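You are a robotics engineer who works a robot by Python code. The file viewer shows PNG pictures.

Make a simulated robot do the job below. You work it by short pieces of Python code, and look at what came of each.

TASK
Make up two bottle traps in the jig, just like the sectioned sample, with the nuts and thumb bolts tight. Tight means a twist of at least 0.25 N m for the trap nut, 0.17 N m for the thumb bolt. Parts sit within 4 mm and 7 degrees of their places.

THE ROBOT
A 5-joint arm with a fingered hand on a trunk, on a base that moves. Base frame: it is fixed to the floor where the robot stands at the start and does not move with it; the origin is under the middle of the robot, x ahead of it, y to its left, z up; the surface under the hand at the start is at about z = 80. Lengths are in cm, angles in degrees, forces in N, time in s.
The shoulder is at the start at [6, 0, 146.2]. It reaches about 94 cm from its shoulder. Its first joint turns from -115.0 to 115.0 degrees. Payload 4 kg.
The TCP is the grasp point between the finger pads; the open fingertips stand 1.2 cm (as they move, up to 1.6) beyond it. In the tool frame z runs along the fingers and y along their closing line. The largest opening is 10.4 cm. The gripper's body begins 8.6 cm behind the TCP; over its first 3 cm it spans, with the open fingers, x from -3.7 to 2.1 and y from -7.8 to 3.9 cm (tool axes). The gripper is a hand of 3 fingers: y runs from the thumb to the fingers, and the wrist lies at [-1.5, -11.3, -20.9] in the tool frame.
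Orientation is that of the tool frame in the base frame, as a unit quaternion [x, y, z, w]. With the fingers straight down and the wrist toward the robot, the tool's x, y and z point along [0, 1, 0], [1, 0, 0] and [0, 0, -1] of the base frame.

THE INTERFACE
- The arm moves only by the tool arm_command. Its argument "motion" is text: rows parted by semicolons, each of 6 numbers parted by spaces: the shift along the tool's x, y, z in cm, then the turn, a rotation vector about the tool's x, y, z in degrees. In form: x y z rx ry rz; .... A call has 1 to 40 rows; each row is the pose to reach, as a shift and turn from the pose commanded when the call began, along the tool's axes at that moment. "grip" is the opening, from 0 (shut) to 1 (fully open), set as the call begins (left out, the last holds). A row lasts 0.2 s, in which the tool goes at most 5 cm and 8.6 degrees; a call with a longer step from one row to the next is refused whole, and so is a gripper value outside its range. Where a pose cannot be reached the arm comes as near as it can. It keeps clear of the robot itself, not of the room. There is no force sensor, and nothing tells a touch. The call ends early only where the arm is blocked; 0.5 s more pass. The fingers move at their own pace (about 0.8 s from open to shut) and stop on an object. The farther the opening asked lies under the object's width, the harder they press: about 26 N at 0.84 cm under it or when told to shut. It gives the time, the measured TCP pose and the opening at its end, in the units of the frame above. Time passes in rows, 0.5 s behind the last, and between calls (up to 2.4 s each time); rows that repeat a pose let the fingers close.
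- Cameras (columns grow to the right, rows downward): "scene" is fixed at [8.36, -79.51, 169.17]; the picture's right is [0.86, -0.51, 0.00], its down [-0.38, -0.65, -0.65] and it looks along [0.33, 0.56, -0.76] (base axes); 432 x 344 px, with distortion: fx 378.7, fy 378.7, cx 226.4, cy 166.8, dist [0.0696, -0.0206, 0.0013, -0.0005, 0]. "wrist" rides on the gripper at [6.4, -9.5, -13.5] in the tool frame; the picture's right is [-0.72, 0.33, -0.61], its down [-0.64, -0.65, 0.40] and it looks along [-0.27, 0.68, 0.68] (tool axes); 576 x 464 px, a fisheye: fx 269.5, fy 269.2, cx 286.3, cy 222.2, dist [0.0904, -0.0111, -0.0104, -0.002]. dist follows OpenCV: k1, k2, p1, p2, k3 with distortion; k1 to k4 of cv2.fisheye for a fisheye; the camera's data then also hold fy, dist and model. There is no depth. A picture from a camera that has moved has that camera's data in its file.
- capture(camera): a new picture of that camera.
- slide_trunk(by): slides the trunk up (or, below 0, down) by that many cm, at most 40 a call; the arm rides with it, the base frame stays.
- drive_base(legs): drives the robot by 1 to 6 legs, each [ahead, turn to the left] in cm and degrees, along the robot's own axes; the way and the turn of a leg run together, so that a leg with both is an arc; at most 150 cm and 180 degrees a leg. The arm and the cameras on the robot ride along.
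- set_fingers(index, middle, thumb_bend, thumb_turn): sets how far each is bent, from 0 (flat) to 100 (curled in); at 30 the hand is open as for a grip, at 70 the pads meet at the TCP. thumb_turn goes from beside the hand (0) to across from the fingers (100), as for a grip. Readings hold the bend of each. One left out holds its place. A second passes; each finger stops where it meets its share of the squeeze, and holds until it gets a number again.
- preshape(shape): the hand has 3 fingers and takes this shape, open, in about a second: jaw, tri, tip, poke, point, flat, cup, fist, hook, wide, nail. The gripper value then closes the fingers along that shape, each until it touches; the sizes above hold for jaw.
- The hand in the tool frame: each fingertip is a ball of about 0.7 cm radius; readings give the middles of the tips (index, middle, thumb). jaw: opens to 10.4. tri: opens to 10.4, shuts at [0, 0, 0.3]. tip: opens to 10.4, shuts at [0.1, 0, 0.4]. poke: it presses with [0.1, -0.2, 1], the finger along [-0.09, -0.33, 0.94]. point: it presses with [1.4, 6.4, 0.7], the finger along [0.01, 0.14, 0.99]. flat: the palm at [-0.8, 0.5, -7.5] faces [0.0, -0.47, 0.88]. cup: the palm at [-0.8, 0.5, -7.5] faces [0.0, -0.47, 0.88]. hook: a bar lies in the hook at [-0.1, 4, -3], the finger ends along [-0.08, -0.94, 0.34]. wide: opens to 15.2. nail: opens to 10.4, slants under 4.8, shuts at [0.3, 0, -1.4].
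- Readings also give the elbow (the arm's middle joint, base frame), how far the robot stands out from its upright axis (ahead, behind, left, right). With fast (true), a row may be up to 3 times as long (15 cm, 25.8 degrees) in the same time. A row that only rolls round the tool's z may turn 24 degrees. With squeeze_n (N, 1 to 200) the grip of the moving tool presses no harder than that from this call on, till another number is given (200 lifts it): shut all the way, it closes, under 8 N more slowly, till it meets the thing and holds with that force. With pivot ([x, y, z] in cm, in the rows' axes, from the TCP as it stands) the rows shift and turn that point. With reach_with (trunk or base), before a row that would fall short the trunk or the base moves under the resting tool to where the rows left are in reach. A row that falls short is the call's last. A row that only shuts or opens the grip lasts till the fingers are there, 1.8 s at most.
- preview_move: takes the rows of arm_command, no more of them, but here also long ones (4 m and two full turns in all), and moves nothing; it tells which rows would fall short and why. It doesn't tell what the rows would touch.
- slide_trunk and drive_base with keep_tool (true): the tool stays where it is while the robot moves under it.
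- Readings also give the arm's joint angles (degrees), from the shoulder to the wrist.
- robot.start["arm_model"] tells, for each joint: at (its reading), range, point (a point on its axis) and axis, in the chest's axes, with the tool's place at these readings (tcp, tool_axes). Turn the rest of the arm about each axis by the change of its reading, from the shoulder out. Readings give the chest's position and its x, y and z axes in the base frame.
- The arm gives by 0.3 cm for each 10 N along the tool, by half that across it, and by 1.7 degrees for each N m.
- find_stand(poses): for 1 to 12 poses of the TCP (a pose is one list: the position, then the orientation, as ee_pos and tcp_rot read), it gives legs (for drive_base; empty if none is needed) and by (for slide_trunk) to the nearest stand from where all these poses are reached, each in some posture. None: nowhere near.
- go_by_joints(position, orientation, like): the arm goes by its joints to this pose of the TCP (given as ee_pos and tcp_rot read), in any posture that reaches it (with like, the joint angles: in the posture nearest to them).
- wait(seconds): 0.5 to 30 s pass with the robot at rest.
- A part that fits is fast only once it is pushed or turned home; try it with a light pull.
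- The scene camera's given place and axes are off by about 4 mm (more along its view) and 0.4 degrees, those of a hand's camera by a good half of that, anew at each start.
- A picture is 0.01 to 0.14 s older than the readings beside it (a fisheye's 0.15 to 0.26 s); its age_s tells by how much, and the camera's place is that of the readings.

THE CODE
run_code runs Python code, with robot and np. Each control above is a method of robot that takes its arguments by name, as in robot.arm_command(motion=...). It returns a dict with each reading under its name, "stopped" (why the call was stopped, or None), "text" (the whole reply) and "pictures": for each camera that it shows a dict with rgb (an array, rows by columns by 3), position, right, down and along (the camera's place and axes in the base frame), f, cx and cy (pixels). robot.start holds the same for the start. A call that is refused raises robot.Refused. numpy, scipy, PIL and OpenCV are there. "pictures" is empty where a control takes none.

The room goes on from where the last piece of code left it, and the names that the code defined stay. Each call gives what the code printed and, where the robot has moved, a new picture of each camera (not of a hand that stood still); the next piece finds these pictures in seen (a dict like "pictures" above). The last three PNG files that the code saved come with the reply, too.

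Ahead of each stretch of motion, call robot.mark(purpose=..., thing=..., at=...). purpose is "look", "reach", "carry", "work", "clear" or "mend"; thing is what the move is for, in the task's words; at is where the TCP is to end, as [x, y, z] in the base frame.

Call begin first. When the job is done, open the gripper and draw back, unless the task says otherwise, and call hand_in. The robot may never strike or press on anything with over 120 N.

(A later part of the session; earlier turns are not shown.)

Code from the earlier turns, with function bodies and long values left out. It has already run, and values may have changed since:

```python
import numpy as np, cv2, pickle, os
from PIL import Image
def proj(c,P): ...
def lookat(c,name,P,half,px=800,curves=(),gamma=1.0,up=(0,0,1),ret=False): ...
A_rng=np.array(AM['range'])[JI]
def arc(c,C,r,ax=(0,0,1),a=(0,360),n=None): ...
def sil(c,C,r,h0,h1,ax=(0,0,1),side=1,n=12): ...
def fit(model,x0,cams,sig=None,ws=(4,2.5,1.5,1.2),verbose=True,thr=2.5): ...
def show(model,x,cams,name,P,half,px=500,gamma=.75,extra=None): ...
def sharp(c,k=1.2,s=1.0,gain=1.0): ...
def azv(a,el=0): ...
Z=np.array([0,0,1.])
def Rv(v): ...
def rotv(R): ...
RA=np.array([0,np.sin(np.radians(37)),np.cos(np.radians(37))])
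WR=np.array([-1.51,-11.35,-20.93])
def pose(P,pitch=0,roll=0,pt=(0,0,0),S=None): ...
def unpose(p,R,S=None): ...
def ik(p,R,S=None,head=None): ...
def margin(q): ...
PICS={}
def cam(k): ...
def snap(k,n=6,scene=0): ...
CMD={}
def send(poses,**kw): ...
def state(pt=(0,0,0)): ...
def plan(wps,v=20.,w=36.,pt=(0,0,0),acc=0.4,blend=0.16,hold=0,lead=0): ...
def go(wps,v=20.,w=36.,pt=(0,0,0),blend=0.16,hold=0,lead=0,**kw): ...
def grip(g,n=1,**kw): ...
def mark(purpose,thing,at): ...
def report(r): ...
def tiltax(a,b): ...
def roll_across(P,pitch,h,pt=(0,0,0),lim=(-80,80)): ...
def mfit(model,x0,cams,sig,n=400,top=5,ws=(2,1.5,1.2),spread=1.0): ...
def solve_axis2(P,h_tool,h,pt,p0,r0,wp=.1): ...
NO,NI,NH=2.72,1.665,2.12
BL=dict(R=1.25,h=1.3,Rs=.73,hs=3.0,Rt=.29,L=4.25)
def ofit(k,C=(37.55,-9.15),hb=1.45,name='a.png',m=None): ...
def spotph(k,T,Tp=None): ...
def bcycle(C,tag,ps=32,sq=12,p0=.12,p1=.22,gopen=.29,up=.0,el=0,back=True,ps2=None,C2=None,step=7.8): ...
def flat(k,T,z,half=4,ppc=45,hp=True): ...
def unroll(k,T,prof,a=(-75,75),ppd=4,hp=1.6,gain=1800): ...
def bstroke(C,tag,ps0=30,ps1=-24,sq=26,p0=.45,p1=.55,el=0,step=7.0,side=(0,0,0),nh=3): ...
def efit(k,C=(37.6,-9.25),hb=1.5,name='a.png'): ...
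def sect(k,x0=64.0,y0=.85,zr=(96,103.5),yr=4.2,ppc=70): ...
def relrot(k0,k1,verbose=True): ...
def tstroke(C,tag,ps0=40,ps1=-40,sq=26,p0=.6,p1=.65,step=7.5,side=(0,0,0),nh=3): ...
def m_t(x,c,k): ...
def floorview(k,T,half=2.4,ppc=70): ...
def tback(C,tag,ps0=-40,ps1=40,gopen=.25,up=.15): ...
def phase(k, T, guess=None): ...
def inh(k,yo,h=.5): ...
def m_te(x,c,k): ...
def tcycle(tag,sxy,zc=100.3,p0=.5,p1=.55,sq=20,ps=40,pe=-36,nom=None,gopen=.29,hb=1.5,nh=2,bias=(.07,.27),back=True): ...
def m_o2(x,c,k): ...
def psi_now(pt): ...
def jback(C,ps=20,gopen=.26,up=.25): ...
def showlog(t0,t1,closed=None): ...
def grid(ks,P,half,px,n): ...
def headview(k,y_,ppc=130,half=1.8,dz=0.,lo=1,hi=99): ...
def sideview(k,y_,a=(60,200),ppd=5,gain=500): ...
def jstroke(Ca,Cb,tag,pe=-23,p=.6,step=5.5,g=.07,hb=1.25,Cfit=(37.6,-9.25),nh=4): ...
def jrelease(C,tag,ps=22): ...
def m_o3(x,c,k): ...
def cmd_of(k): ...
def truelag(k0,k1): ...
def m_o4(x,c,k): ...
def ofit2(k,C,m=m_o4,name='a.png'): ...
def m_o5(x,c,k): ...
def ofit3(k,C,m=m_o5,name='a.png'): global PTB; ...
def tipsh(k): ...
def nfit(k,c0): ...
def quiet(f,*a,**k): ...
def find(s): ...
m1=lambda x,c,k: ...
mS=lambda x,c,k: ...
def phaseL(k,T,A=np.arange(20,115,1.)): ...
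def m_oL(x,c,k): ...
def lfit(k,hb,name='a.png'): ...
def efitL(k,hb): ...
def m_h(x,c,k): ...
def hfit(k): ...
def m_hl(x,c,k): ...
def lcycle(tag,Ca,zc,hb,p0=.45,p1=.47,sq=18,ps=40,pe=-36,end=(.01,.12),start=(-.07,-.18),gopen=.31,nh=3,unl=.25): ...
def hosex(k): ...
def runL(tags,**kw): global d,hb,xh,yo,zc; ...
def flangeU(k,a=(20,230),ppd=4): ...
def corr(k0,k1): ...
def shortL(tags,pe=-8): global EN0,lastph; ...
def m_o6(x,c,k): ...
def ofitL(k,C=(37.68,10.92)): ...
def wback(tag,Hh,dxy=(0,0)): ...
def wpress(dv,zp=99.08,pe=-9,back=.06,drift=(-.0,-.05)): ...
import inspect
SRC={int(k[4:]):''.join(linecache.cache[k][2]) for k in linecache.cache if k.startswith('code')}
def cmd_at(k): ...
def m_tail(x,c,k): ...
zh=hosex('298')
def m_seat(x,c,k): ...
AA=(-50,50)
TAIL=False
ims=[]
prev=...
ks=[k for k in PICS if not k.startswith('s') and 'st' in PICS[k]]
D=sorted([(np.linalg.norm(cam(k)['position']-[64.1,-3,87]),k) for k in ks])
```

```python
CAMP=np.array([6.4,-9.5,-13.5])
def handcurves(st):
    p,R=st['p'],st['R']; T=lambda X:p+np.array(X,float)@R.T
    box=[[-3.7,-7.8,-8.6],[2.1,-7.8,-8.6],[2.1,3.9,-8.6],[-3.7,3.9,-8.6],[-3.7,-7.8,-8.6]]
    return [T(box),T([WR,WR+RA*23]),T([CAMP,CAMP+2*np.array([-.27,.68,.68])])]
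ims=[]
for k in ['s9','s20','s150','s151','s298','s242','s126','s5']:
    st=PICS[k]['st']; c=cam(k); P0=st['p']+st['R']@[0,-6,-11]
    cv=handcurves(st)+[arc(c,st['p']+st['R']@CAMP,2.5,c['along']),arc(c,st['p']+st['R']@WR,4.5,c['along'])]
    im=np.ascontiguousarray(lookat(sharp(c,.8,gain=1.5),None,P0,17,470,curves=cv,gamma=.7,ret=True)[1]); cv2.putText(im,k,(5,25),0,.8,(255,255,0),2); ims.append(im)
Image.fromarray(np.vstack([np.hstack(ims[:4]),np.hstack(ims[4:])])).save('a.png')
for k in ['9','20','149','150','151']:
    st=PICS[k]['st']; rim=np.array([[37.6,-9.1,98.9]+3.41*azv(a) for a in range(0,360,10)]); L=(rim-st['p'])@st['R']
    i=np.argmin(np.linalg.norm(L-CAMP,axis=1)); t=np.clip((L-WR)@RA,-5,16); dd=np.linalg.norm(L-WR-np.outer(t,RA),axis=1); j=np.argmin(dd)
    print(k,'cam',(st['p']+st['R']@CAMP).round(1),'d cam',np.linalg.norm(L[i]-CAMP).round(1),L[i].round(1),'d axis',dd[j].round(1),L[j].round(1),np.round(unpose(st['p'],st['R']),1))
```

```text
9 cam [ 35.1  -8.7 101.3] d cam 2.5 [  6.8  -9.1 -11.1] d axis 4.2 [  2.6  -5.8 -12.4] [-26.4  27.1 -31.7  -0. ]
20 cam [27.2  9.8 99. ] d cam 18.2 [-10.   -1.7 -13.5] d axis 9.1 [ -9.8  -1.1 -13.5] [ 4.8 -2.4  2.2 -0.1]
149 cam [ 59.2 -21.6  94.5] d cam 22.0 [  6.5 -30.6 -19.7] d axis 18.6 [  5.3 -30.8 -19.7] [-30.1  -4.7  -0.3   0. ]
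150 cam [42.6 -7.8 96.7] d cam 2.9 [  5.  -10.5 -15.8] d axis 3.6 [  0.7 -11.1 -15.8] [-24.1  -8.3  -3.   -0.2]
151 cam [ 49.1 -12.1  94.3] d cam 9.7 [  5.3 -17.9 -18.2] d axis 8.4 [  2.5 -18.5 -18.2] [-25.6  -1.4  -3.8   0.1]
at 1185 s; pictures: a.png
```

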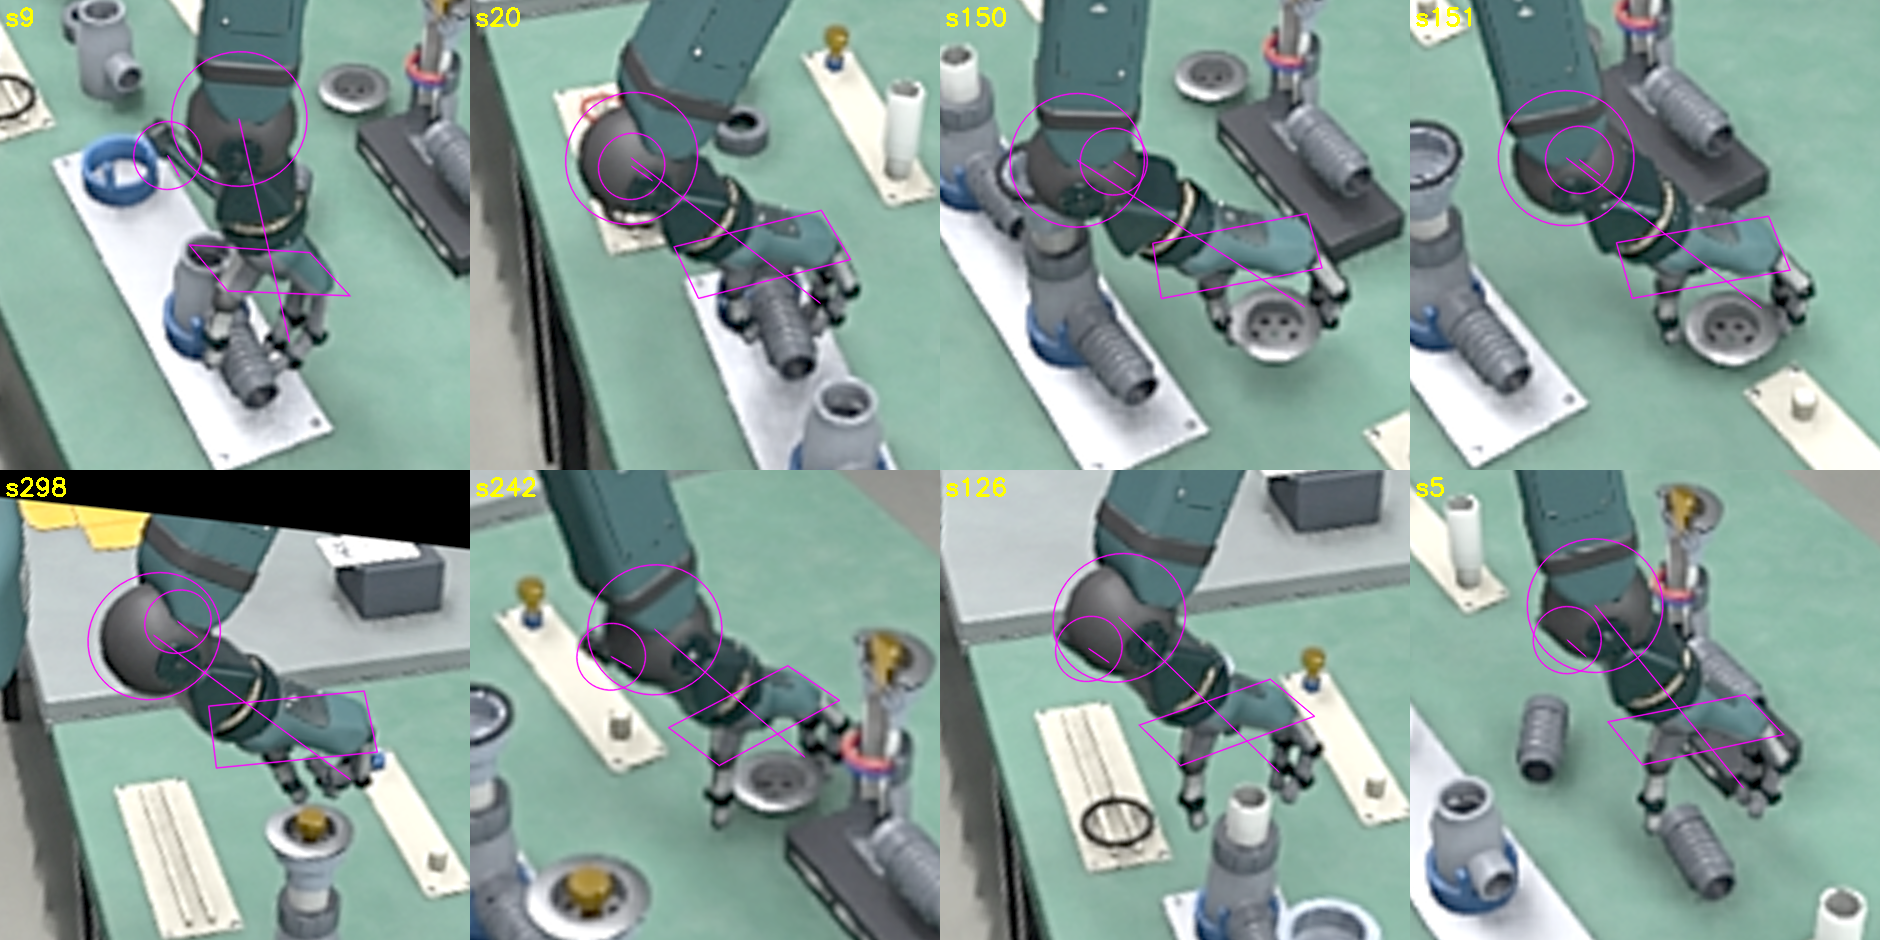

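```python
LOOK=np.array([-.27,.68,.68]); LOOK/=np.linalg.norm(LOOK)
def hand_balls(w=5.5):
    h=w/2+.7
    caps=[(WR,WR,4.1,'wrist'),(WR,WR+RA*10.5,3.7,'neck'),([-.8,-3,-11],[-.8,1.8,-9.5],3.0,'palm'),([-.3,-5.6,-10],[0,-h-1.2,-4],1.7,'thumb'),([0,-h-1.2,-4],[0,-h,.25],1.1,'thumb tip'),
          ([1.0,3,-8.5],[1.0,h+1.6,-4],1.3,'index'),([1.0,h+1.6,-4],[.6,h,.35],1.0,'index tip'),([-1.6,3,-8.5],[-1.6,h+1.6,-4],1.3,'middle'),([-1.6,h+1.6,-4],[-1.1,h,.35],1.0,'middle tip'),
          (WR+RA*9,CAMP-2*LOOK,1.8,'bracket'),(CAMP-LOOK,CAMP-LOOK,2.3,'camera')]
    X=[];Rr=[];N=[]
    for a,b,r_,n in caps:
        a=np.array(a,float); b=np.array(b,float); m=max(1,int(np.linalg.norm(b-a)/.8)+1)
        for t in np.linspace(0,1,m): X.append(a+(b-a)*t); Rr.append(r_); N.append(n)
    return np.array(X),np.array(Rr),N
_pr=np.array([(3.56,81.1),(3.56,83.4),(2.8,83.4),(2.8,89.5),(2.95,89.7),(2.95,92),(1.7,92),(1.7,94.3),(2.1,94.3),(2.1,96.2),(3.45,98.6),(3.6,98.8),(3.6,99.25),(1.3,99.25),(1.3,100.5),(0,100.5)])
PROF=np.vstack([np.linspace(a,b,8) for a,b in zip(_pr,_pr[1:])])
TRAPS=[np.array([37.62,-9.12]),np.array([37.62,10.9])]
def clear(p,R,w=5.5):
    X,Rr,N=hand_balls(w); W=p+X@R.T; best=(99,'')
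    for T,nm in zip(TRAPS,'RL'):
        rz=np.c_[np.linalg.norm(W[:,:2]-T,axis=1),W[:,2]]; d=np.linalg.norm(rz[:,None]-PROF[None],axis=2).min(1)-Rr
        i=int(np.argmin(d))
        if d[i]<best[0]: best=(round(float(d[i]),2),nm+' '+N[i])
    return best
def pclear(P,w=5.5):
    A=[(CMD['p'],CMD['R'])]+list(P); out=[]
    for (p0,R0),(p1,R1) in zip(A,A[1:]):
        out.append(min(clear(p0+(p1-p0)*t,Rv(rotv(R1@R0.T)*t)@R0,w) for t in (.33,.67,1)))
    return out
print('bump',clear(PICS['150']['st']['p'],PICS['150']['st']['R']), A_rng.tolist())
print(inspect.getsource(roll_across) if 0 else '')
PTH=np.array([-.15,-.1,0])
for nm,P0,h in [('pick',[38.35,1.95,83.2],-azv(-90.8)),('home L',[37.6,3.4,85.62],-azv(-90.5)),('R 4.3',[37.52,-17.1,85.55],-azv(-90.5)),('R 5.0',[37.52,-17.8,85.55],-azv(-90.5))]:
    for pi in (-25,-18,-12,-6,0,8,16):
        ro=roll_across(np.array(P0),pi,h,PTH); p,R=pose(P0,pi,ro,PTH)
        print(nm,pi,round(float(ro),1),'h in tool',(R.T@h).round(2),'line el %.0f'%np.degrees(np.arcsin(R[2,1])),clear(p,R),ik(p,R).round(0),round(margin(ik(p,R))),'cam',(p+R@CAMP).round(0))
showlog(15,66)
```

```text
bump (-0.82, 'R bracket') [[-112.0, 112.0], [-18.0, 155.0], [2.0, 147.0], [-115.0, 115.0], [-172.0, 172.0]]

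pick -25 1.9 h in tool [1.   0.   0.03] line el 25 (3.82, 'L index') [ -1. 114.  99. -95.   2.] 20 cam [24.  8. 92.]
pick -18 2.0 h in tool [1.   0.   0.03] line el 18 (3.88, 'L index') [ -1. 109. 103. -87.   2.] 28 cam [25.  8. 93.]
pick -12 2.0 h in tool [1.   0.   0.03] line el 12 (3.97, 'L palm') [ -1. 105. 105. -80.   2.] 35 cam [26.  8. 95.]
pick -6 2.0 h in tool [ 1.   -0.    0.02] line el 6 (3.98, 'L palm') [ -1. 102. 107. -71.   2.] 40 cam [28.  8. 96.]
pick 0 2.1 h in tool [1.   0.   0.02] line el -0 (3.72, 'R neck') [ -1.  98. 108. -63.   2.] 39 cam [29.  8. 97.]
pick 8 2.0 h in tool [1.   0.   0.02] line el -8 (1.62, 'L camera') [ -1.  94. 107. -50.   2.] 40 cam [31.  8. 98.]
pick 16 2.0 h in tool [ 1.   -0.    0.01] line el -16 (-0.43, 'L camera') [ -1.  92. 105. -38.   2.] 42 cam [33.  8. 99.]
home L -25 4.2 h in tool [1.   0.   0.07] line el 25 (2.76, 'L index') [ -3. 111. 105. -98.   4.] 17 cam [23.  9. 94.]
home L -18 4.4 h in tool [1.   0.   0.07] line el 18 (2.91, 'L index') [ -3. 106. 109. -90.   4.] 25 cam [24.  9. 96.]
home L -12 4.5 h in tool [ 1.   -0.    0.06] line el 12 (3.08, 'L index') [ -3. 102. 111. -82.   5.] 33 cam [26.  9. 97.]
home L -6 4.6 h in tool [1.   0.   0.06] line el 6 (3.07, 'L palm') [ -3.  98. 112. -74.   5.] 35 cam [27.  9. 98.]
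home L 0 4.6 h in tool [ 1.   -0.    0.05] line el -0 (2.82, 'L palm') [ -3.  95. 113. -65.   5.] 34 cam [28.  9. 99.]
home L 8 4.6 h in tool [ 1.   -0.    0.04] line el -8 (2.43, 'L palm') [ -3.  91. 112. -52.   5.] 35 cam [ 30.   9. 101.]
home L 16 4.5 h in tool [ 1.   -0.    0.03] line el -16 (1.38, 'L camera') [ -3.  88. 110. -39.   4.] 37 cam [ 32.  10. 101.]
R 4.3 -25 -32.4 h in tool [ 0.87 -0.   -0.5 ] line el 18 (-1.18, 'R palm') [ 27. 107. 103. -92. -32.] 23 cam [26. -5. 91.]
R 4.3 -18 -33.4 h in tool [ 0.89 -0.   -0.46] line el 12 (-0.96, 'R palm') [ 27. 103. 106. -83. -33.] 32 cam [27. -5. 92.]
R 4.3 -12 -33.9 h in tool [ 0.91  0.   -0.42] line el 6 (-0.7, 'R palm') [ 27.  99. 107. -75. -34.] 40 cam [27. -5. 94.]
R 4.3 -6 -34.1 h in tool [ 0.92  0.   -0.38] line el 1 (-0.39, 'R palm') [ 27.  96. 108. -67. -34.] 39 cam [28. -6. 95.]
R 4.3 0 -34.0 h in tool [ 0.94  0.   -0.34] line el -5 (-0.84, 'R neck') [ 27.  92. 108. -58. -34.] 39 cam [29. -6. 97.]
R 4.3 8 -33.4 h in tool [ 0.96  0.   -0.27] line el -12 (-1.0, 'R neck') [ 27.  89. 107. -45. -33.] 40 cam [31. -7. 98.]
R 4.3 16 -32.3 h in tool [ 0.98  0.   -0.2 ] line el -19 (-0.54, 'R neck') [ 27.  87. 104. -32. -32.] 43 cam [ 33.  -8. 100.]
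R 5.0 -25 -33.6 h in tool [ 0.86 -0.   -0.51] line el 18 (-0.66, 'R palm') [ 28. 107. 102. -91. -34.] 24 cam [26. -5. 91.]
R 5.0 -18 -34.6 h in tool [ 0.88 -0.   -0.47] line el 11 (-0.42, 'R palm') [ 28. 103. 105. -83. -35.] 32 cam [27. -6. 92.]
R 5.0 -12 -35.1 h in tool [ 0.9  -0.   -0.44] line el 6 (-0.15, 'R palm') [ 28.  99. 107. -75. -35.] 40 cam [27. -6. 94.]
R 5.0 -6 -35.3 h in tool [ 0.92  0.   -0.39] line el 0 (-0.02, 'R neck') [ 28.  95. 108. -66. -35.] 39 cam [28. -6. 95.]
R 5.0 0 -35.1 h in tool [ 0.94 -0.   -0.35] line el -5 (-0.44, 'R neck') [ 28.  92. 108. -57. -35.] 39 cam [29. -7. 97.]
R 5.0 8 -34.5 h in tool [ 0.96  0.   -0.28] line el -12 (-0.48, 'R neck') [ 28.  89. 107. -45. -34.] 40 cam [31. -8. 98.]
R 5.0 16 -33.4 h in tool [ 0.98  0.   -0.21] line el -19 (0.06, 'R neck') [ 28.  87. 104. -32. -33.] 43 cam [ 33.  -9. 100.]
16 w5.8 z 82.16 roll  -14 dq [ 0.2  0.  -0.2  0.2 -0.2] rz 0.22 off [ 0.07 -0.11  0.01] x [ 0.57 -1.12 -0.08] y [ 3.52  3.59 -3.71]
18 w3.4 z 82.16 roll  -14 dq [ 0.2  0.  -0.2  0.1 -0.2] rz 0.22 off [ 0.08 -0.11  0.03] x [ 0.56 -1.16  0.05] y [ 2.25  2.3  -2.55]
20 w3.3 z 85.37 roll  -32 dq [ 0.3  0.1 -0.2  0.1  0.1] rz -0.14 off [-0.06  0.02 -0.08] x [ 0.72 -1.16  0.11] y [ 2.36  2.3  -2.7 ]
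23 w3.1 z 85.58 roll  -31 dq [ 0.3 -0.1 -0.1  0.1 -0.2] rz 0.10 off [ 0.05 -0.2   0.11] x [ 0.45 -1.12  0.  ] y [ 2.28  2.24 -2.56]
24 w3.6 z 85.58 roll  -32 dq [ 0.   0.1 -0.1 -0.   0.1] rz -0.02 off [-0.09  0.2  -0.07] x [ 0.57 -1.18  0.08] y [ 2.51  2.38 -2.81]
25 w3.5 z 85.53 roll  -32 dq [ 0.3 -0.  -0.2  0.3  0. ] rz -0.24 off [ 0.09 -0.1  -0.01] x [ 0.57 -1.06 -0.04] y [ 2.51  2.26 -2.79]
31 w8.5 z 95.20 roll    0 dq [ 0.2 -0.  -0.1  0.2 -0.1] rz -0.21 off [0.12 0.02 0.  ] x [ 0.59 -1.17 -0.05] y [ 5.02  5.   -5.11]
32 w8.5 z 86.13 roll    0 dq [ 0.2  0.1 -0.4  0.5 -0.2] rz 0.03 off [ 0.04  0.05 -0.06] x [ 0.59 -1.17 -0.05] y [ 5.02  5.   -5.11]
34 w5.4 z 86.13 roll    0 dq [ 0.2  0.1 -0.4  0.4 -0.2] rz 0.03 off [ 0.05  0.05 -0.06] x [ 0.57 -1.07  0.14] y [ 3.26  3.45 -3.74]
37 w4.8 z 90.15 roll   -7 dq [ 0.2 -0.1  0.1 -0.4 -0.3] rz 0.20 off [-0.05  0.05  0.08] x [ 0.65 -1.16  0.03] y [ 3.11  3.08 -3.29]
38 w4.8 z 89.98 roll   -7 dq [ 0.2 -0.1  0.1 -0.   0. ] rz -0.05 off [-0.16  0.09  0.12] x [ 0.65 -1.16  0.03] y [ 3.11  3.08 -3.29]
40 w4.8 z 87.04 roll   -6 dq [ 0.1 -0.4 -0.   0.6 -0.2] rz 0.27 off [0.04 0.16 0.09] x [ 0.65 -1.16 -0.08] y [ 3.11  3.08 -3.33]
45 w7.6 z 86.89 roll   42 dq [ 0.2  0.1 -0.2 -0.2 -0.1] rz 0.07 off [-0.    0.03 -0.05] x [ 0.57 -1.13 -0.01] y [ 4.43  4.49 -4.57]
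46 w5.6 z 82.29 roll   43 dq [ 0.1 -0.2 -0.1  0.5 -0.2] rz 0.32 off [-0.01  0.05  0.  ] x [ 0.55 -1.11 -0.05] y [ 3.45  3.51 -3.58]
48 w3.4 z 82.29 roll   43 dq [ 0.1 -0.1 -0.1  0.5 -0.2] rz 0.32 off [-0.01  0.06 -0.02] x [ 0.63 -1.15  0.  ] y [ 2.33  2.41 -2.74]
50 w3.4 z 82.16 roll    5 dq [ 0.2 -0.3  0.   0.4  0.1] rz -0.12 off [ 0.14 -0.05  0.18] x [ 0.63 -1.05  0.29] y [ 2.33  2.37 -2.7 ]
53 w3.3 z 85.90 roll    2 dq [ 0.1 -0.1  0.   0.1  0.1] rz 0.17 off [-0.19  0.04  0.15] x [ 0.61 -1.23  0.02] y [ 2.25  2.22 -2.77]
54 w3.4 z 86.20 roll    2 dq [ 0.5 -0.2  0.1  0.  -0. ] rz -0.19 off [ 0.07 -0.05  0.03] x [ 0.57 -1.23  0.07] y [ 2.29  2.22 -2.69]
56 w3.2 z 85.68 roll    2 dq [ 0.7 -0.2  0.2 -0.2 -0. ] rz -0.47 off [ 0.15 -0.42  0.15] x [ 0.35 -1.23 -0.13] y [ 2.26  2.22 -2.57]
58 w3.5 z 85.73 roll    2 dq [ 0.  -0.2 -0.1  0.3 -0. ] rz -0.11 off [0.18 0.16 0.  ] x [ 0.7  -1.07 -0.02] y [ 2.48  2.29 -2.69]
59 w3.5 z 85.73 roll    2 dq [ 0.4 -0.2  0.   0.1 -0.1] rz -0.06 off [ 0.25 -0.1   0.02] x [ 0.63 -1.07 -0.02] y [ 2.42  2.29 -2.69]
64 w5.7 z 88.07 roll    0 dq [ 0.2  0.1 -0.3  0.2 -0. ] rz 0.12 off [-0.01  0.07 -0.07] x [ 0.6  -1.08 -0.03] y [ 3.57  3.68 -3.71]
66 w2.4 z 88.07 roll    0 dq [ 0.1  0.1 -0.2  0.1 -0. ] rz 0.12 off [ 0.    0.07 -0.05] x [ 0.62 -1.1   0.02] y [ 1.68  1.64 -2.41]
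at 1185 s; pictures: none, as the robot has not moved
```

```python
h=-azv(-90.5)
for y0 in (-17.1,-17.8,-18.4):
  for pi in (-18,-10,-3):
    for ro in (-30,-25,-20,-15):
        p,R=pose([37.52,y0,85.55],pi,ro,PTH); ht_=R.T@h
        print(y0,pi,ro,'skew %.0f lean %.0f el %.0f'%(np.degrees(np.arcsin(ht_[1])),np.degrees(np.arcsin(ht_[2])),np.degrees(np.arcsin(R[2,1]))),clear(p,R),end=' | ')
    print()
# plan for the left hose
H=np.array([38.36,1.95,83.2]); hL=-azv(-90.8); piL=-9; roL=roll_across(H,piL,hL,PTH)
S0=state(PTH); print(S0,roL)
P=plan([(np.r_[38.0,4.5,104.3],-8,10),(np.r_[H[:2]+[-.3,0],100.5],piL,roL),(H+[-.3,0,4.6],piL,roL,14)],pt=PTH,v=16)
print(len(P),pclear(P,10.4))
```

```text
-17.1 -18 -30 skew -3 lean -25 el 13 (-0.59, 'R palm') | -17.1 -18 -25 skew -7 lean -23 el 14 (-0.05, 'R palm') | -17.1 -18 -20 skew -11 lean -20 el 16 (0.49, 'R palm') | -17.1 -18 -15 skew -15 lean -17 el 17 (1.0, 'R palm') | 
-17.1 -10 -30 skew -3 lean -22 el 5 (-0.2, 'R palm') | -17.1 -10 -25 skew -8 lean -19 el 7 (0.27, 'R palm') | -17.1 -10 -20 skew -12 lean -16 el 8 (0.6, 'R palm') | -17.1 -10 -15 skew -16 lean -13 el 9 (0.94, 'R palm') | 
-17.1 -3 -30 skew -3 lean -19 el -1 (-0.44, 'R neck') | -17.1 -3 -25 skew -8 lean -16 el 0 (-0.19, 'R neck') | -17.1 -3 -20 skew -12 lean -13 el 1 (0.08, 'R neck') | -17.1 -3 -15 skew -17 lean -10 el 2 (0.36, 'R neck') | 
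-17.8 -18 -30 skew -4 lean -26 el 13 (0.07, 'R palm') | -17.8 -18 -25 skew -8 lean -23 el 14 (0.6, 'R palm') | -17.8 -18 -20 skew -12 lean -20 el 16 (1.11, 'R palm') | -17.8 -18 -15 skew -16 lean -17 el 17 (1.56, 'R palm') | 
-17.8 -10 -30 skew -4 lean -22 el 5 (0.46, 'R palm') | -17.8 -10 -25 skew -9 lean -19 el 7 (0.79, 'R palm') | -17.8 -10 -20 skew -13 lean -16 el 8 (1.06, 'R neck') | -17.8 -10 -15 skew -17 lean -13 el 9 (1.31, 'R neck') | 
-17.8 -3 -30 skew -4 lean -19 el -1 (-0.02, 'R neck') | -17.8 -3 -25 skew -9 lean -16 el 0 (0.24, 'R neck') | -17.8 -3 -20 skew -13 lean -13 el 1 (0.52, 'R neck') | -17.8 -3 -15 skew -18 lean -10 el 2 (0.8, 'R neck') | 
-18.4 -18 -30 skew -5 lean -26 el 13 (0.64, 'R palm') | -18.4 -18 -25 skew -9 lean -23 el 14 (1.14, 'R palm') | -18.4 -18 -20 skew -13 lean -20 el 16 (1.62, 'R palm') | -18.4 -18 -15 skew -17 lean -17 el 17 (1.99, 'R palm') | 
-18.4 -10 -30 skew -5 lean -22 el 5 (0.89, 'R neck') | -18.4 -10 -25 skew -9 lean -19 el 7 (1.11, 'R neck') | -18.4 -10 -20 skew -14 lean -16 el 8 (1.36, 'R neck') | -18.4 -10 -15 skew -18 lean -13 el 9 (1.62, 'R neck') | 
-18.4 -3 -30 skew -5 lean -19 el -1 (0.37, 'R neck') | -18.4 -3 -25 skew -10 lean -16 el 0 (0.63, 'R neck') | -18.4 -3 -20 skew -14 lean -13 el 1 (0.91, 'R neck') | -18.4 -3 -15 skew -18 lean -10 el 2 (1.19, 'R neck') | 
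[ 37.59   9.98 103.59  -6.71  27.71] 2.0283028553823357
12 [(3.27, 'L thumb tip'), (3.27, 'L thumb tip'), (3.34, 'L thumb tip'), (3.64, 'L thumb tip'), (4.06, 'L thumb tip'), (4.58, 'L thumb tip'), (5.38, 'L thumb tip'), (4.54, 'L index'), (3.51, 'L palm'), (3.25, 'L palm'), (3.25, 'L palm'), (3.34, 'L palm')]
at 1185 s; pictures: none, as the robot has not moved
```

```python
mark('mend','left outlet hose',H)
report(robot.preshape(shape='jaw'))
P=plan([(np.r_[38.0,4.5,104.3],-8,10),(np.r_[H[:2]+[-.3,0],100.5],piL,roL),(H+[-.3,0,4.6],piL,roL,14)],pt=PTH,v=16)
r=send(P+[P[-1]],grip=.6,squeeze_n=10)
snap('299',10,scene=10)
def m_hl2(x,c,k):
    C=np.array(x[:3]); h=azv(x[3],x[4]); Lc,Rc=1.655,2.02
    return [sil(c,C,Rc,.5,1.5,h,1,6),sil(c,C,Rc,.2,1.5,h,-1,6),arc(c,C+Lc*h,Rc,h,(-70,70)),sil(c,C,1.59,6.6,7.3,h,-1,4),arc(c,C+7.52*h,1.59,h,(-70,20)),sil(c,C,2.03,2.2,4.8,h,1,8),sil(c,C,2.03,2.2,5.8,h,-1,8)]
zh=mfit(m_hl2,[38.39,5.85,83.2,-90.8,.5],[cam('299')],sig=[.4,.3,.03,2,.3])
show(m_hl2,zh,[cam('299')],'a.png',[38,4,84],9,900,gamma=.6)
```

```text
t 1185.4 stop=None p [ 37.64  10.14 103.69] off [-0.07  0.03  0.05] rot [-0.36 -0.17  0.05] w 9.56 bend [32.0, 33.0, 33.0, 97.0] tips [[0.53, 5.66, 0.27], [-1.09, 5.42, 0.43], [-0.08, -5.81, 0.17]]
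t 1188.4 stop=None p [38.15  2.   87.85] off [-0.01 -0.1   0.03] rot [ 0.08 -0.26 -0.34] w 6.23 bend [46.0, 46.0, 46.0, 99.0] tips [[0.66, 3.77, 0.42], [-1.12, 3.87, 0.39], [0.07, -3.91, 0.28]]
fit [38.314, 5.754, 83.191, -91.392, 0.46] sd [0.03, 0.02, 0.03, 0.39, 0.25] med px [[0.11, 0.21, 0.39, 0.23, 0.81, 0.76, 0.62]]
at 1188 s; pictures: scene, wrist, a.png
```

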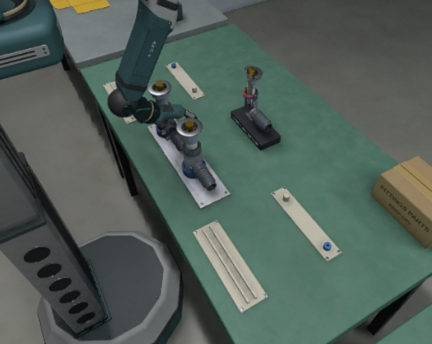

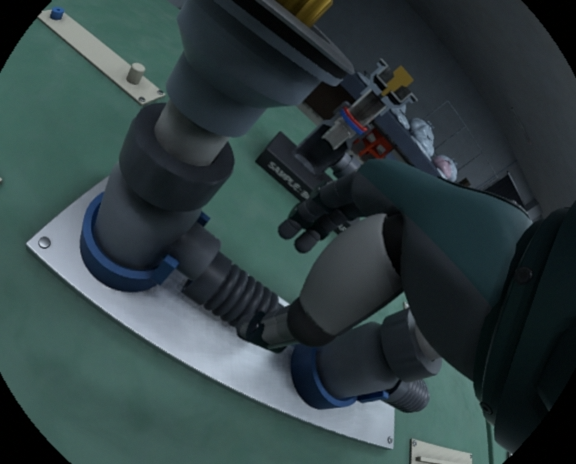

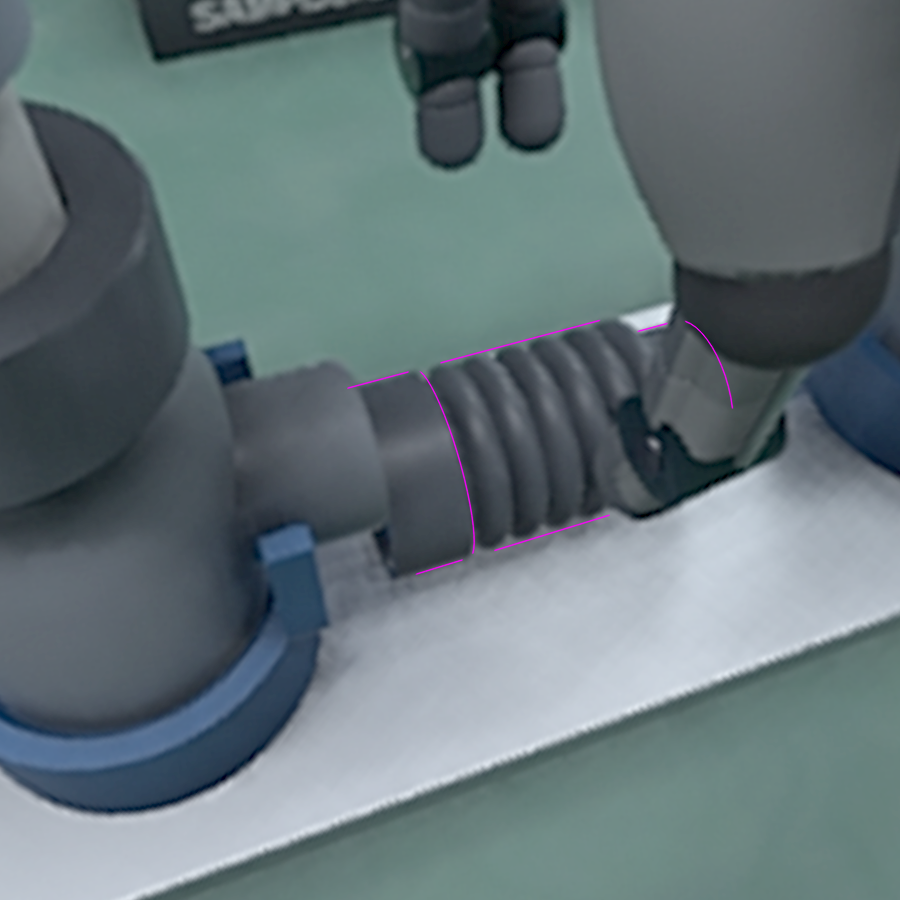

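```python
hL=-azv(-91.2); H=np.r_[zh[:2]-3.9*hL[:2],83.17]; roL=roll_across(H,piL,hL,PTH)
mark('mend','left outlet hose',H)
r=go([(H,piL,roL)],v=9,pt=PTH,grip=.55)
r=grip(0,squeeze_n=12)
snap('300',10,scene=10)
def m_hg(x,c,k):
    C=np.array(x[:3]); h=azv(x[3],x[4]); Lc,Rc=1.655,2.02
    return [sil(c,C,Rc,.5,1.5,h,1,6),sil(c,C,Rc,.2,1.5,h,-1,6),arc(c,C+Lc*h,Rc,h,(-70,70)),sil(c,C,2.03,2.0,3.6,h,1,5),sil(c,C,2.03,2.0,3.0,h,-1,4)]
zg=mfit(m_hg,zh,[cam('300')],sig=[.3,.2,.08,2,2])
show(m_hg,zg,[cam('300')],'a.png',[38,4,84],8,800,gamma=.6)
ims=[lookat(sharp(cam(k),.8,gain=1.6),None,P_,hf,600,gamma=.7,ret=True)[1] for k,P_,hf in [('299',[37.6,10.9,97.5],5),('300',[37.6,10.9,97.5],5),('299',[37.6,-14,85.6],7)]]
Image.fromarray(np.hstack(ims)).save('b.png')
```

```text
t 1190.1 stop=None p [38.23  1.92 83.29] off [-0.1  -0.08  0.1 ] rot [-0.08 -0.26  0.  ] w 5.60 bend [48.0, 48.0, 49.0, 100.0] tips [[0.57, 3.53, 0.35], [-1.15, 3.59, 0.34], [0.01, -3.55, 0.36]]
t 1191.8 stop=None p [38.22  1.92 83.28] off [-0.11 -0.08  0.09] rot [-0.08 -0.26  0.  ] w 3.46 bend [58.0, 57.0, 56.0, 100.0] tips [[0.61, 2.25, 0.47], [-1.12, 2.41, 0.4], [-0.01, -2.62, 0.35]]
fit [38.235, 5.727, 83.135, -89.954, -0.798] sd [0.05, 0.04, 0.06, 0.86, 0.86] med px [[0.05, 0.23, 0.15, 0.98, 0.31]]
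at 1192 s; pictures: scene, wrist, a.png, b.png
```

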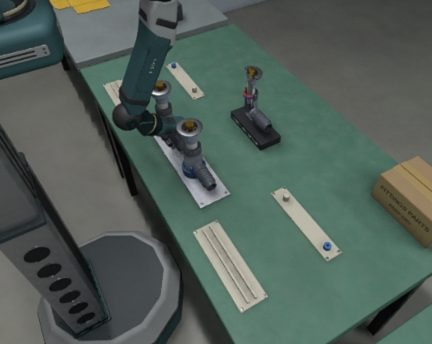

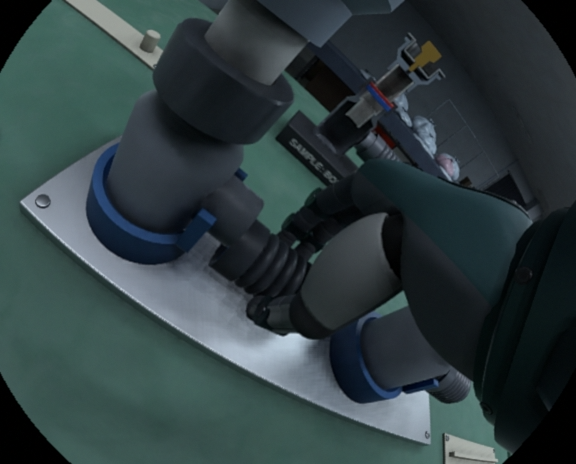

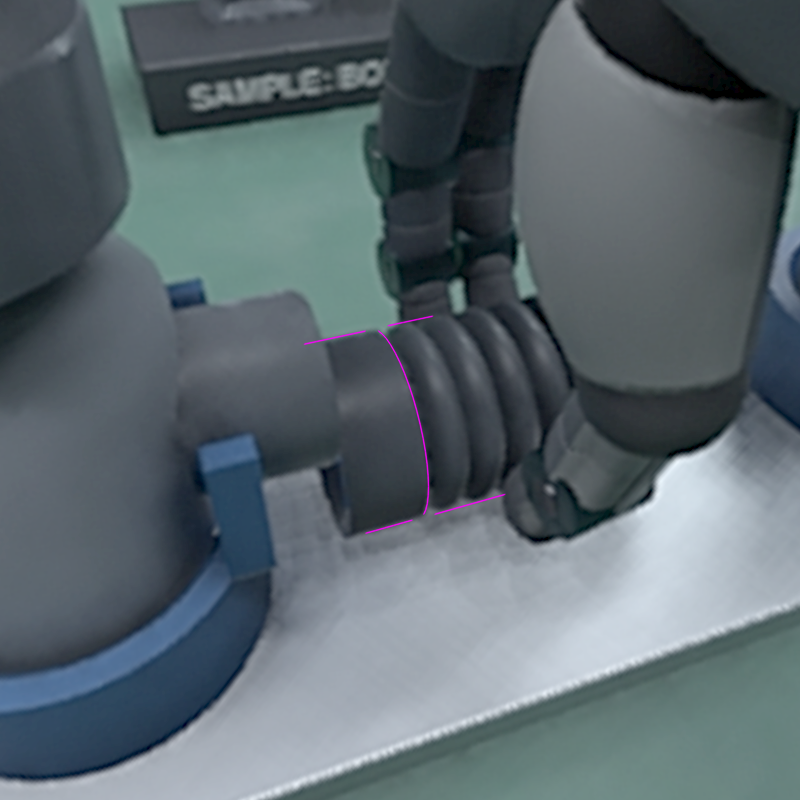

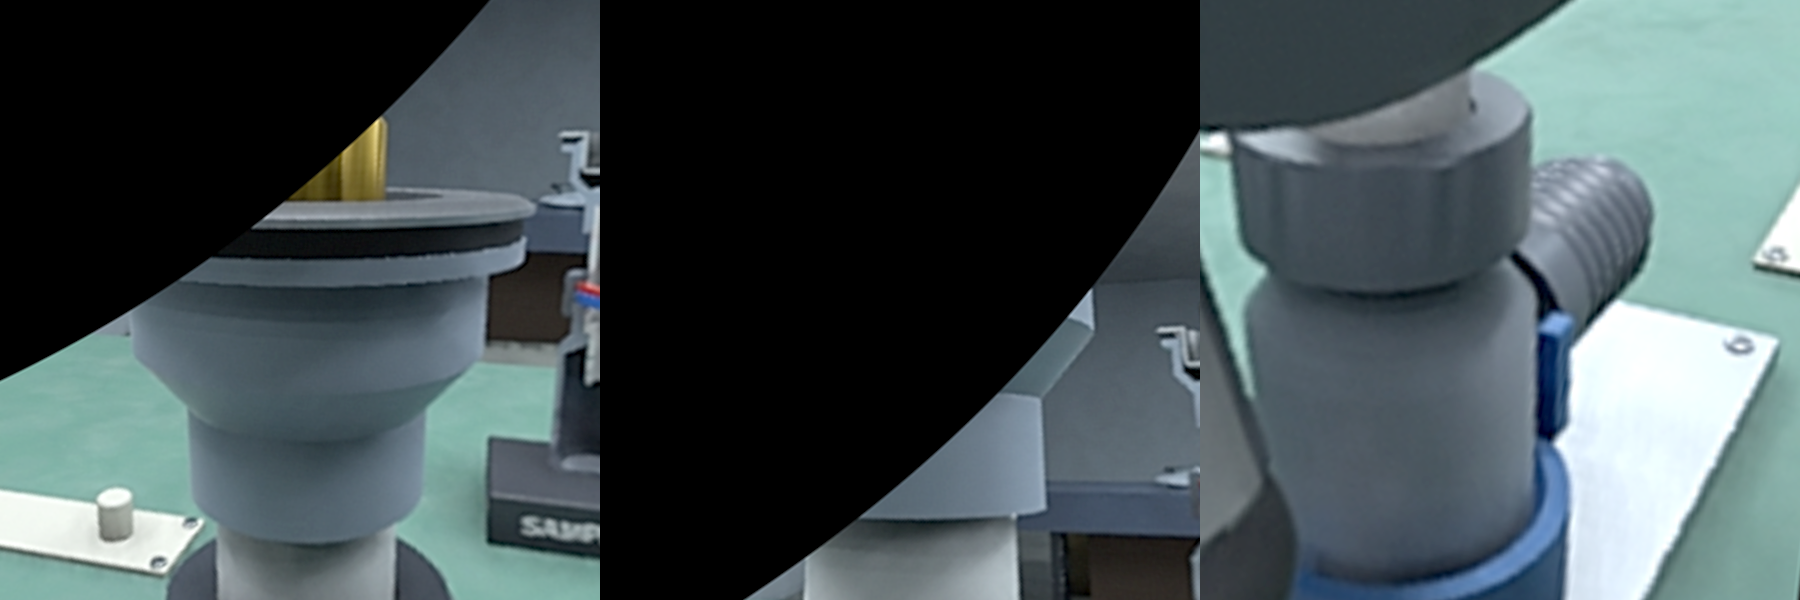

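```python
def m_sp(x,c,k):
    B=np.array(x[:3]); ax=tiltax(x[3],x[4]); d=azv(x[5]); d=d-ax*(d@ax); d/=np.linalg.norm(d); S=B+x[6]*ax
    return [sil(c,S,1.57,3.6,4.6,d,1,6),sil(c,S,1.57,3.8,4.6,d,-1,6),arc(c,S+d*x[7],1.5,d,(-55,55)),
            arc(c,B+10.9*ax,NO-.08,ax,(-80,70)),arc(c,B+(10.9-NH+.05)*ax,NO,ax,(-70,60)),sil(c,B,2.78,3,6.5,ax,side=-1),arc(c,np.r_[B[:2],81.12],3.56,a=(-70,20))]
SP={}
for k in ['299','300']:
    SP[k]=mfit(m_sp,[37.62,10.88,81.12,0,0,-90.5,4.5,4.95],[cam(k)],sig=[.15,.15,.06,1,1,2,.05,.05],n=600,top=4)
Image.fromarray(np.hstack([lookat(sharp(cam(k),.8,gain=1.4),None,[37.6,8,86],8,700,curves=m_sp(SP[k],cam(k),0),gamma=.7,ret=True)[1] for k in SP])).save('b.png')
ht=CMD['R'].T@-azv(-90.3,-.3); mt=CMD['R'].T@(zg[:3]-CMD['p']); print(ht,mt)
x=SP['300']; d=azv(np.mean([SP[k][5] for k in SP])); E=x[:3]+x[6]*tiltax(x[3],x[4])+d*x[7]; print(E,d)
M=E+d*.8+[0,0,.05]
(pi2,ro2),e=solve_axis2(M,ht,-d,mt,-9,2,wp=.3); print(pi2,ro2,e)
st=state(mt); mark('mend','left outlet hose',pose(M,pi2,ro2,mt)[0])
r=go([(st[:3]+[-.1,-.75,.35],st[3],st[4],3.5),(M+[0,-.15,-.5],pi2,ro2,5),(M,pi2,ro2,3)],pt=mt,blend=.12,hold=1)
snap('301',10,scene=10)
def m_j5(x,c,k):
    C=np.array(x[8:11]); h=azv(x[11],x[12]); Lc,Rc=1.655,2.02
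    return m_sp(x,c,k)+[sil(c,C,Rc,.2,1.5,h,1,6),sil(c,C,Rc,.2,1.5,h,-1,6),arc(c,C,Rc,h,(-70,70)),arc(c,C+Lc*h,Rc,h,(-70,70)),sil(c,C,2.03,2.0,3.6,h,1,5),sil(c,C,2.03,2.0,3.0,h,-1,4)]
xj=mfit(m_j5,np.r_[x,M,-90.5,0],[cam('301')],sig=[.12,.12,.06,.6,.6,1.5,.05,.05,.2,.2,.25,2,3],n=1500)
show(m_j5,xj,[cam('301')],'a.png',M+[0,1,0],7,900,gamma=.6)
def jerr(x):
    ax=tiltax(x[3],x[4]); d=azv(x[5]); d=d-ax*(d@ax); d/=np.linalg.norm(d); E=x[:3]+x[6]*ax+d*x[7]; e=x[8:11]-E
    print('end',E,'gap %.2f side %.2f up %.2f yaw %.1f el %.1f'%(e@d,e@np.cross(Z,d),e@ax,x[11]-x[5],x[12]-np.degrees(np.arcsin(d[2])))); return E,d
E,d=jerr(xj)
```

```text
fit [37.633, 10.794, 81.108, 0.186, -0.146, -90.104, 4.495, 4.969] sd [0.02, 0.02, 0.05, 0.22, 0.15, 0.51, 0.04, 0.02] med px [[0.05, 0.08, 0.12, 0.98, 0.26, 0.13, 0.1]]
fit [37.541, 10.7, 81.064, 0.004, -0.346, -89.869, 4.502, 4.939] sd [0.01, 0.02, 0.04, 0.26, 0.13, 0.59, 0.04, 0.02] med px [[0.24, 0.18, 0.06, 0.22, 0.37, 0.12, 0.06]]
[ 1.   -0.01  0.02] [ 3.72 -0.18  0.13]
[37.54  5.73 85.57] [ 0. -1.  0.]
-8.908868804447648 0.8541439634133574 [ 0.62 -0.01 -0.7 ]
t 1193.5 stop=None p [37.71  1.11 85.68] off [ 0.09 -0.1  -0.06] rot [ 0.24 -0.09 -0.31] w 3.44 bend [58.0, 57.0, 56.0, 100.0] tips [[0.61, 2.25, 0.47], [-1.12, 2.41, 0.4], [-0.01, -2.62, 0.35]]
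fit [37.628, 10.785, 81.102, 0.244, -0.415, -89.905, 4.52, 4.969, 37.705, 4.906, 85.702, -90.024, -0.78] sd [0.01, 0.02, 0.04, 0.24, 0.15, 0.52, 0.04, 0.02, 0.06, 0.04, 0.06, 0.75, 0.86] med px [[0.1, 0.23, 0.07, 1.0, 0.35, 0.1, 0.07, 0.15, 0.08, 0.42, 0.18, 0.12, 0.52]]
end [37.66  5.78 85.59] gap 0.88 side 0.05 up 0.12 yaw -0.1 el -0.4
at 1194 s; pictures: scene, wrist, b.png, a.png
```

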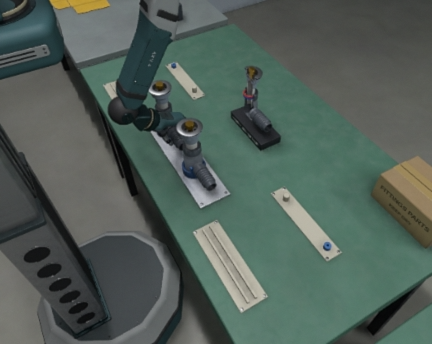

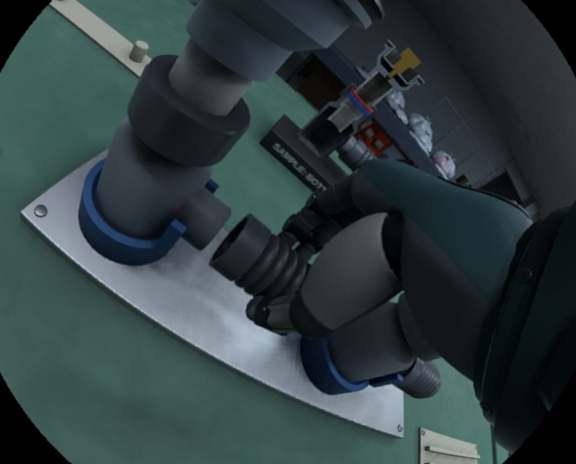

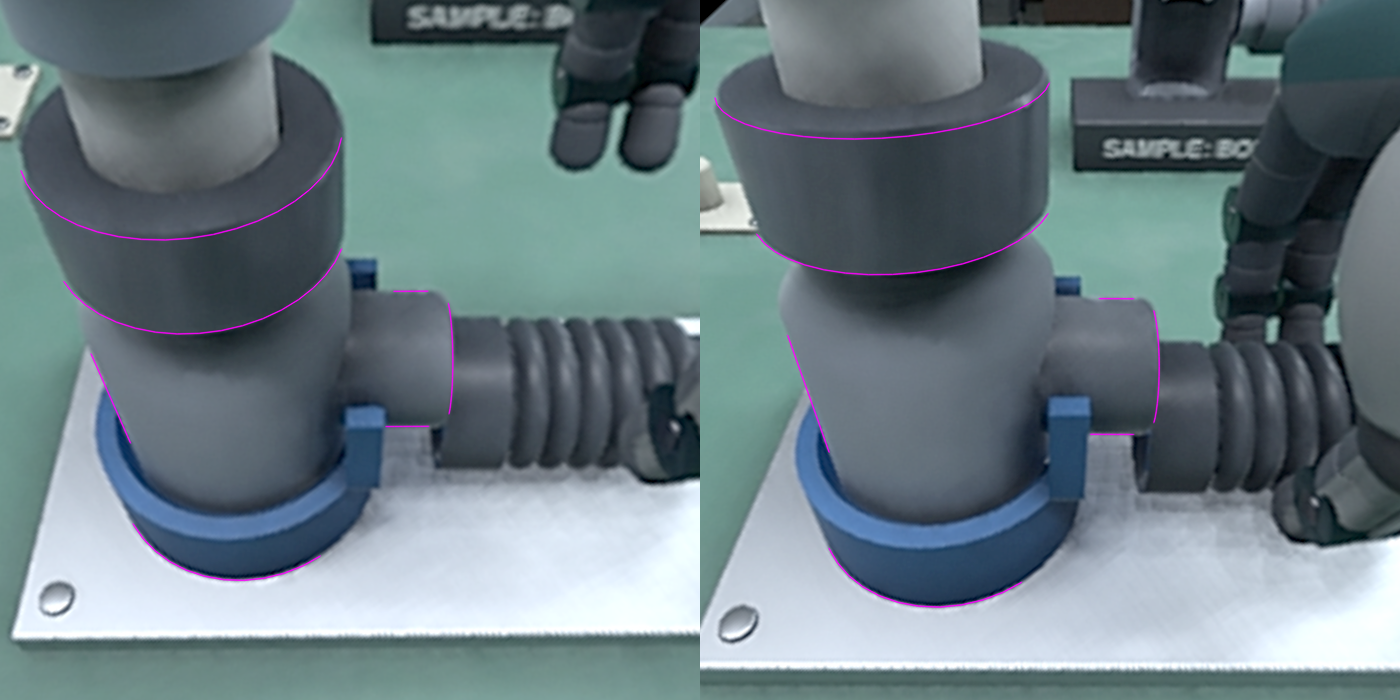

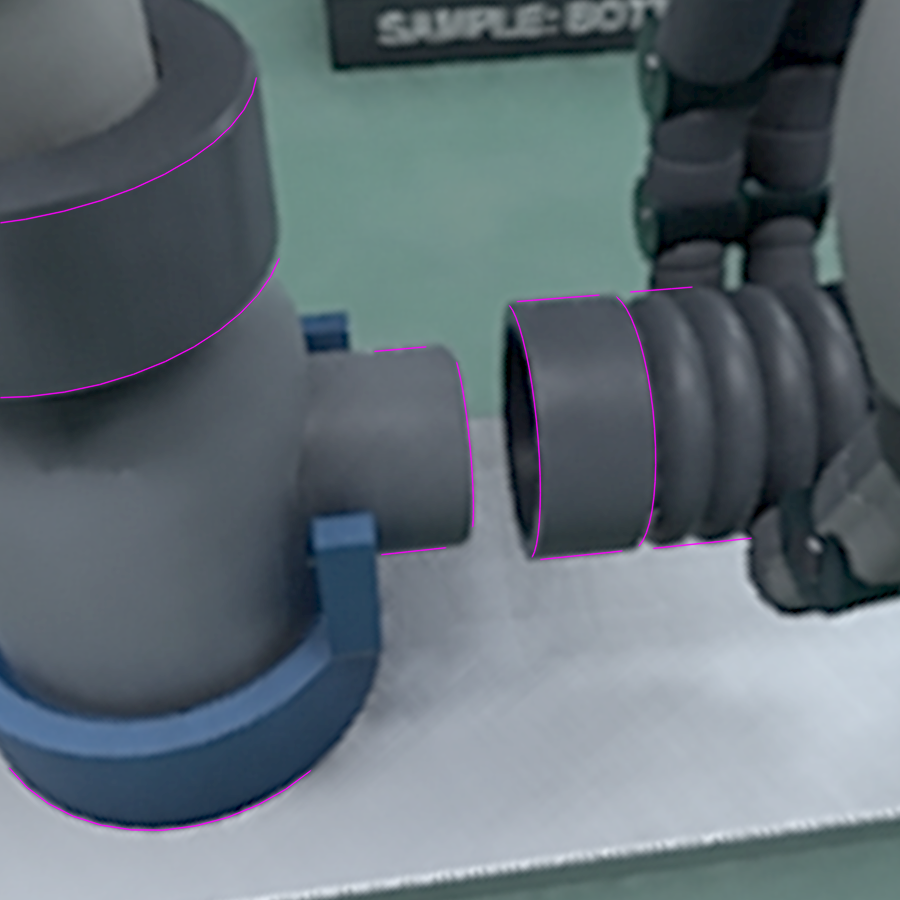

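```python
d=azv(-89.9); st=state(mt); Mh=st[:3]+[-.04,0,-.08]
def hwp(s,dz=0,v=2.5,dx=0):
    M=Mh-d*s+[dx,0,dz]; (p_,r_),e=solve_axis2(M,ht,-d,mt,-9,2,wp=.3); return (M,p_,r_,v)
mark('work','left outlet hose',pose(*hwp(2.7)[:3],mt)[0])
r=go([hwp(.5,0,3),hwp(1.55,0,2)],pt=mt,blend=.1,hold=1,squeeze_n=20,grip=0)
snap('302',10,scene=10)
def m_j6(x,c,k):
    B=np.array(x[:3]); ax=tiltax(x[3],x[4]); C=np.array(x[5:8]); h=azv(x[8],x[9]); Lc,Rc=1.655,2.02
    return [arc(c,B+10.9*ax,NO-.08,ax,(-80,70)),arc(c,B+(10.9-NH+.05)*ax,NO,ax,(-70,60)),sil(c,B,2.78,3,6.5,ax,side=-1),arc(c,np.r_[B[:2],81.12],3.56,a=(-70,20)),
       sil(c,C,Rc,.2,1.5,h,1,6),sil(c,C,Rc,.3,1.5,h,-1,6),arc(c,C,Rc,h,(-60,45)),arc(c,C+Lc*h,Rc,h,(-70,70)),sil(c,C,2.03,2.0,3.6,h,1,5),sil(c,C,2.03,2.0,3.0,h,-1,4)]
def topL(k,C=(37.62,10.8)):
    m=lambda x,c,kk:[arc(c,np.r_[x[:2],99.24+1.19],BL['R'],Z,(-40,60)),arc(c,np.r_[x[:2],99.12],3.56,Z,(-60,100)),arc(c,np.r_[x[:2],99.24],2.18,Z,(-50,80))]
    return quiet(mfit,m,np.array(C,float),[cam('s'+k)],sig=[.5,.6],n=300,top=3)
def seat(k,s,y0=10.8,x0=37.62):
    z=mfit(m_j6,[x0,y0,81.1,.2,-.2,x0,y0-s,85.62,-90,0],[cam(k)],sig=[.12,.12,.06,1,1.5,.15,.3,.15,2,3],n=1500)
    show(m_j6,z,[cam(k)],'a.png',[x0,y0-3.5,86],7,900,gamma=.6); ax=tiltax(z[3],z[4]); e=z[5:8]-z[:3]-4.51*ax
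    print(k,'mouth from axis %.2f side %.2f up %.2f'%(-e[1],e[0],e[2]),'lean',(ax[:2]*57.3).round(1),'hose az %.1f el %.1f'%(z[8],z[9]),'top',topL(k,(x0,y0)).round(2)); return z
z2=seat('302',4.4); print(topL('301'),topL('298'),topL('292'))
```

```text
t 1195.0 stop=None p [37.7   2.68 85.54] off [ 0.04 -0.08 -0.03] rot [-0.1  -0.27 -0.05] w 3.18 bend [58.0, 57.0, 56.0, 100.0] tips [[0.61, 2.25, 0.47], [-1.12, 2.26, 0.38], [-0.01, -2.62, 0.35]]
fit [37.566, 10.8, 81.09, 0.247, -0.275, 37.64, 6.457, 85.48, -87.928, -2.025] sd [0.01, 0.02, 0.05, 0.28, 0.14, 0.06, 0.04, 0.06, 0.67, 0.78] med px [[0.71, 0.31, 0.13, 0.07, 0.21, 0.12, 0.16, 0.19, 0.6, 0.3]]
302 mouth from axis 4.32 side 0.05 up -0.12 lean [ 0.2 -0.3] hose az -87.9 el -2.0 top [37.6  10.72]
[37.59 10.7 ] [37.59 10.73] [37.56 10.69]
at 1195 s; pictures: scene, wrist, a.png
```

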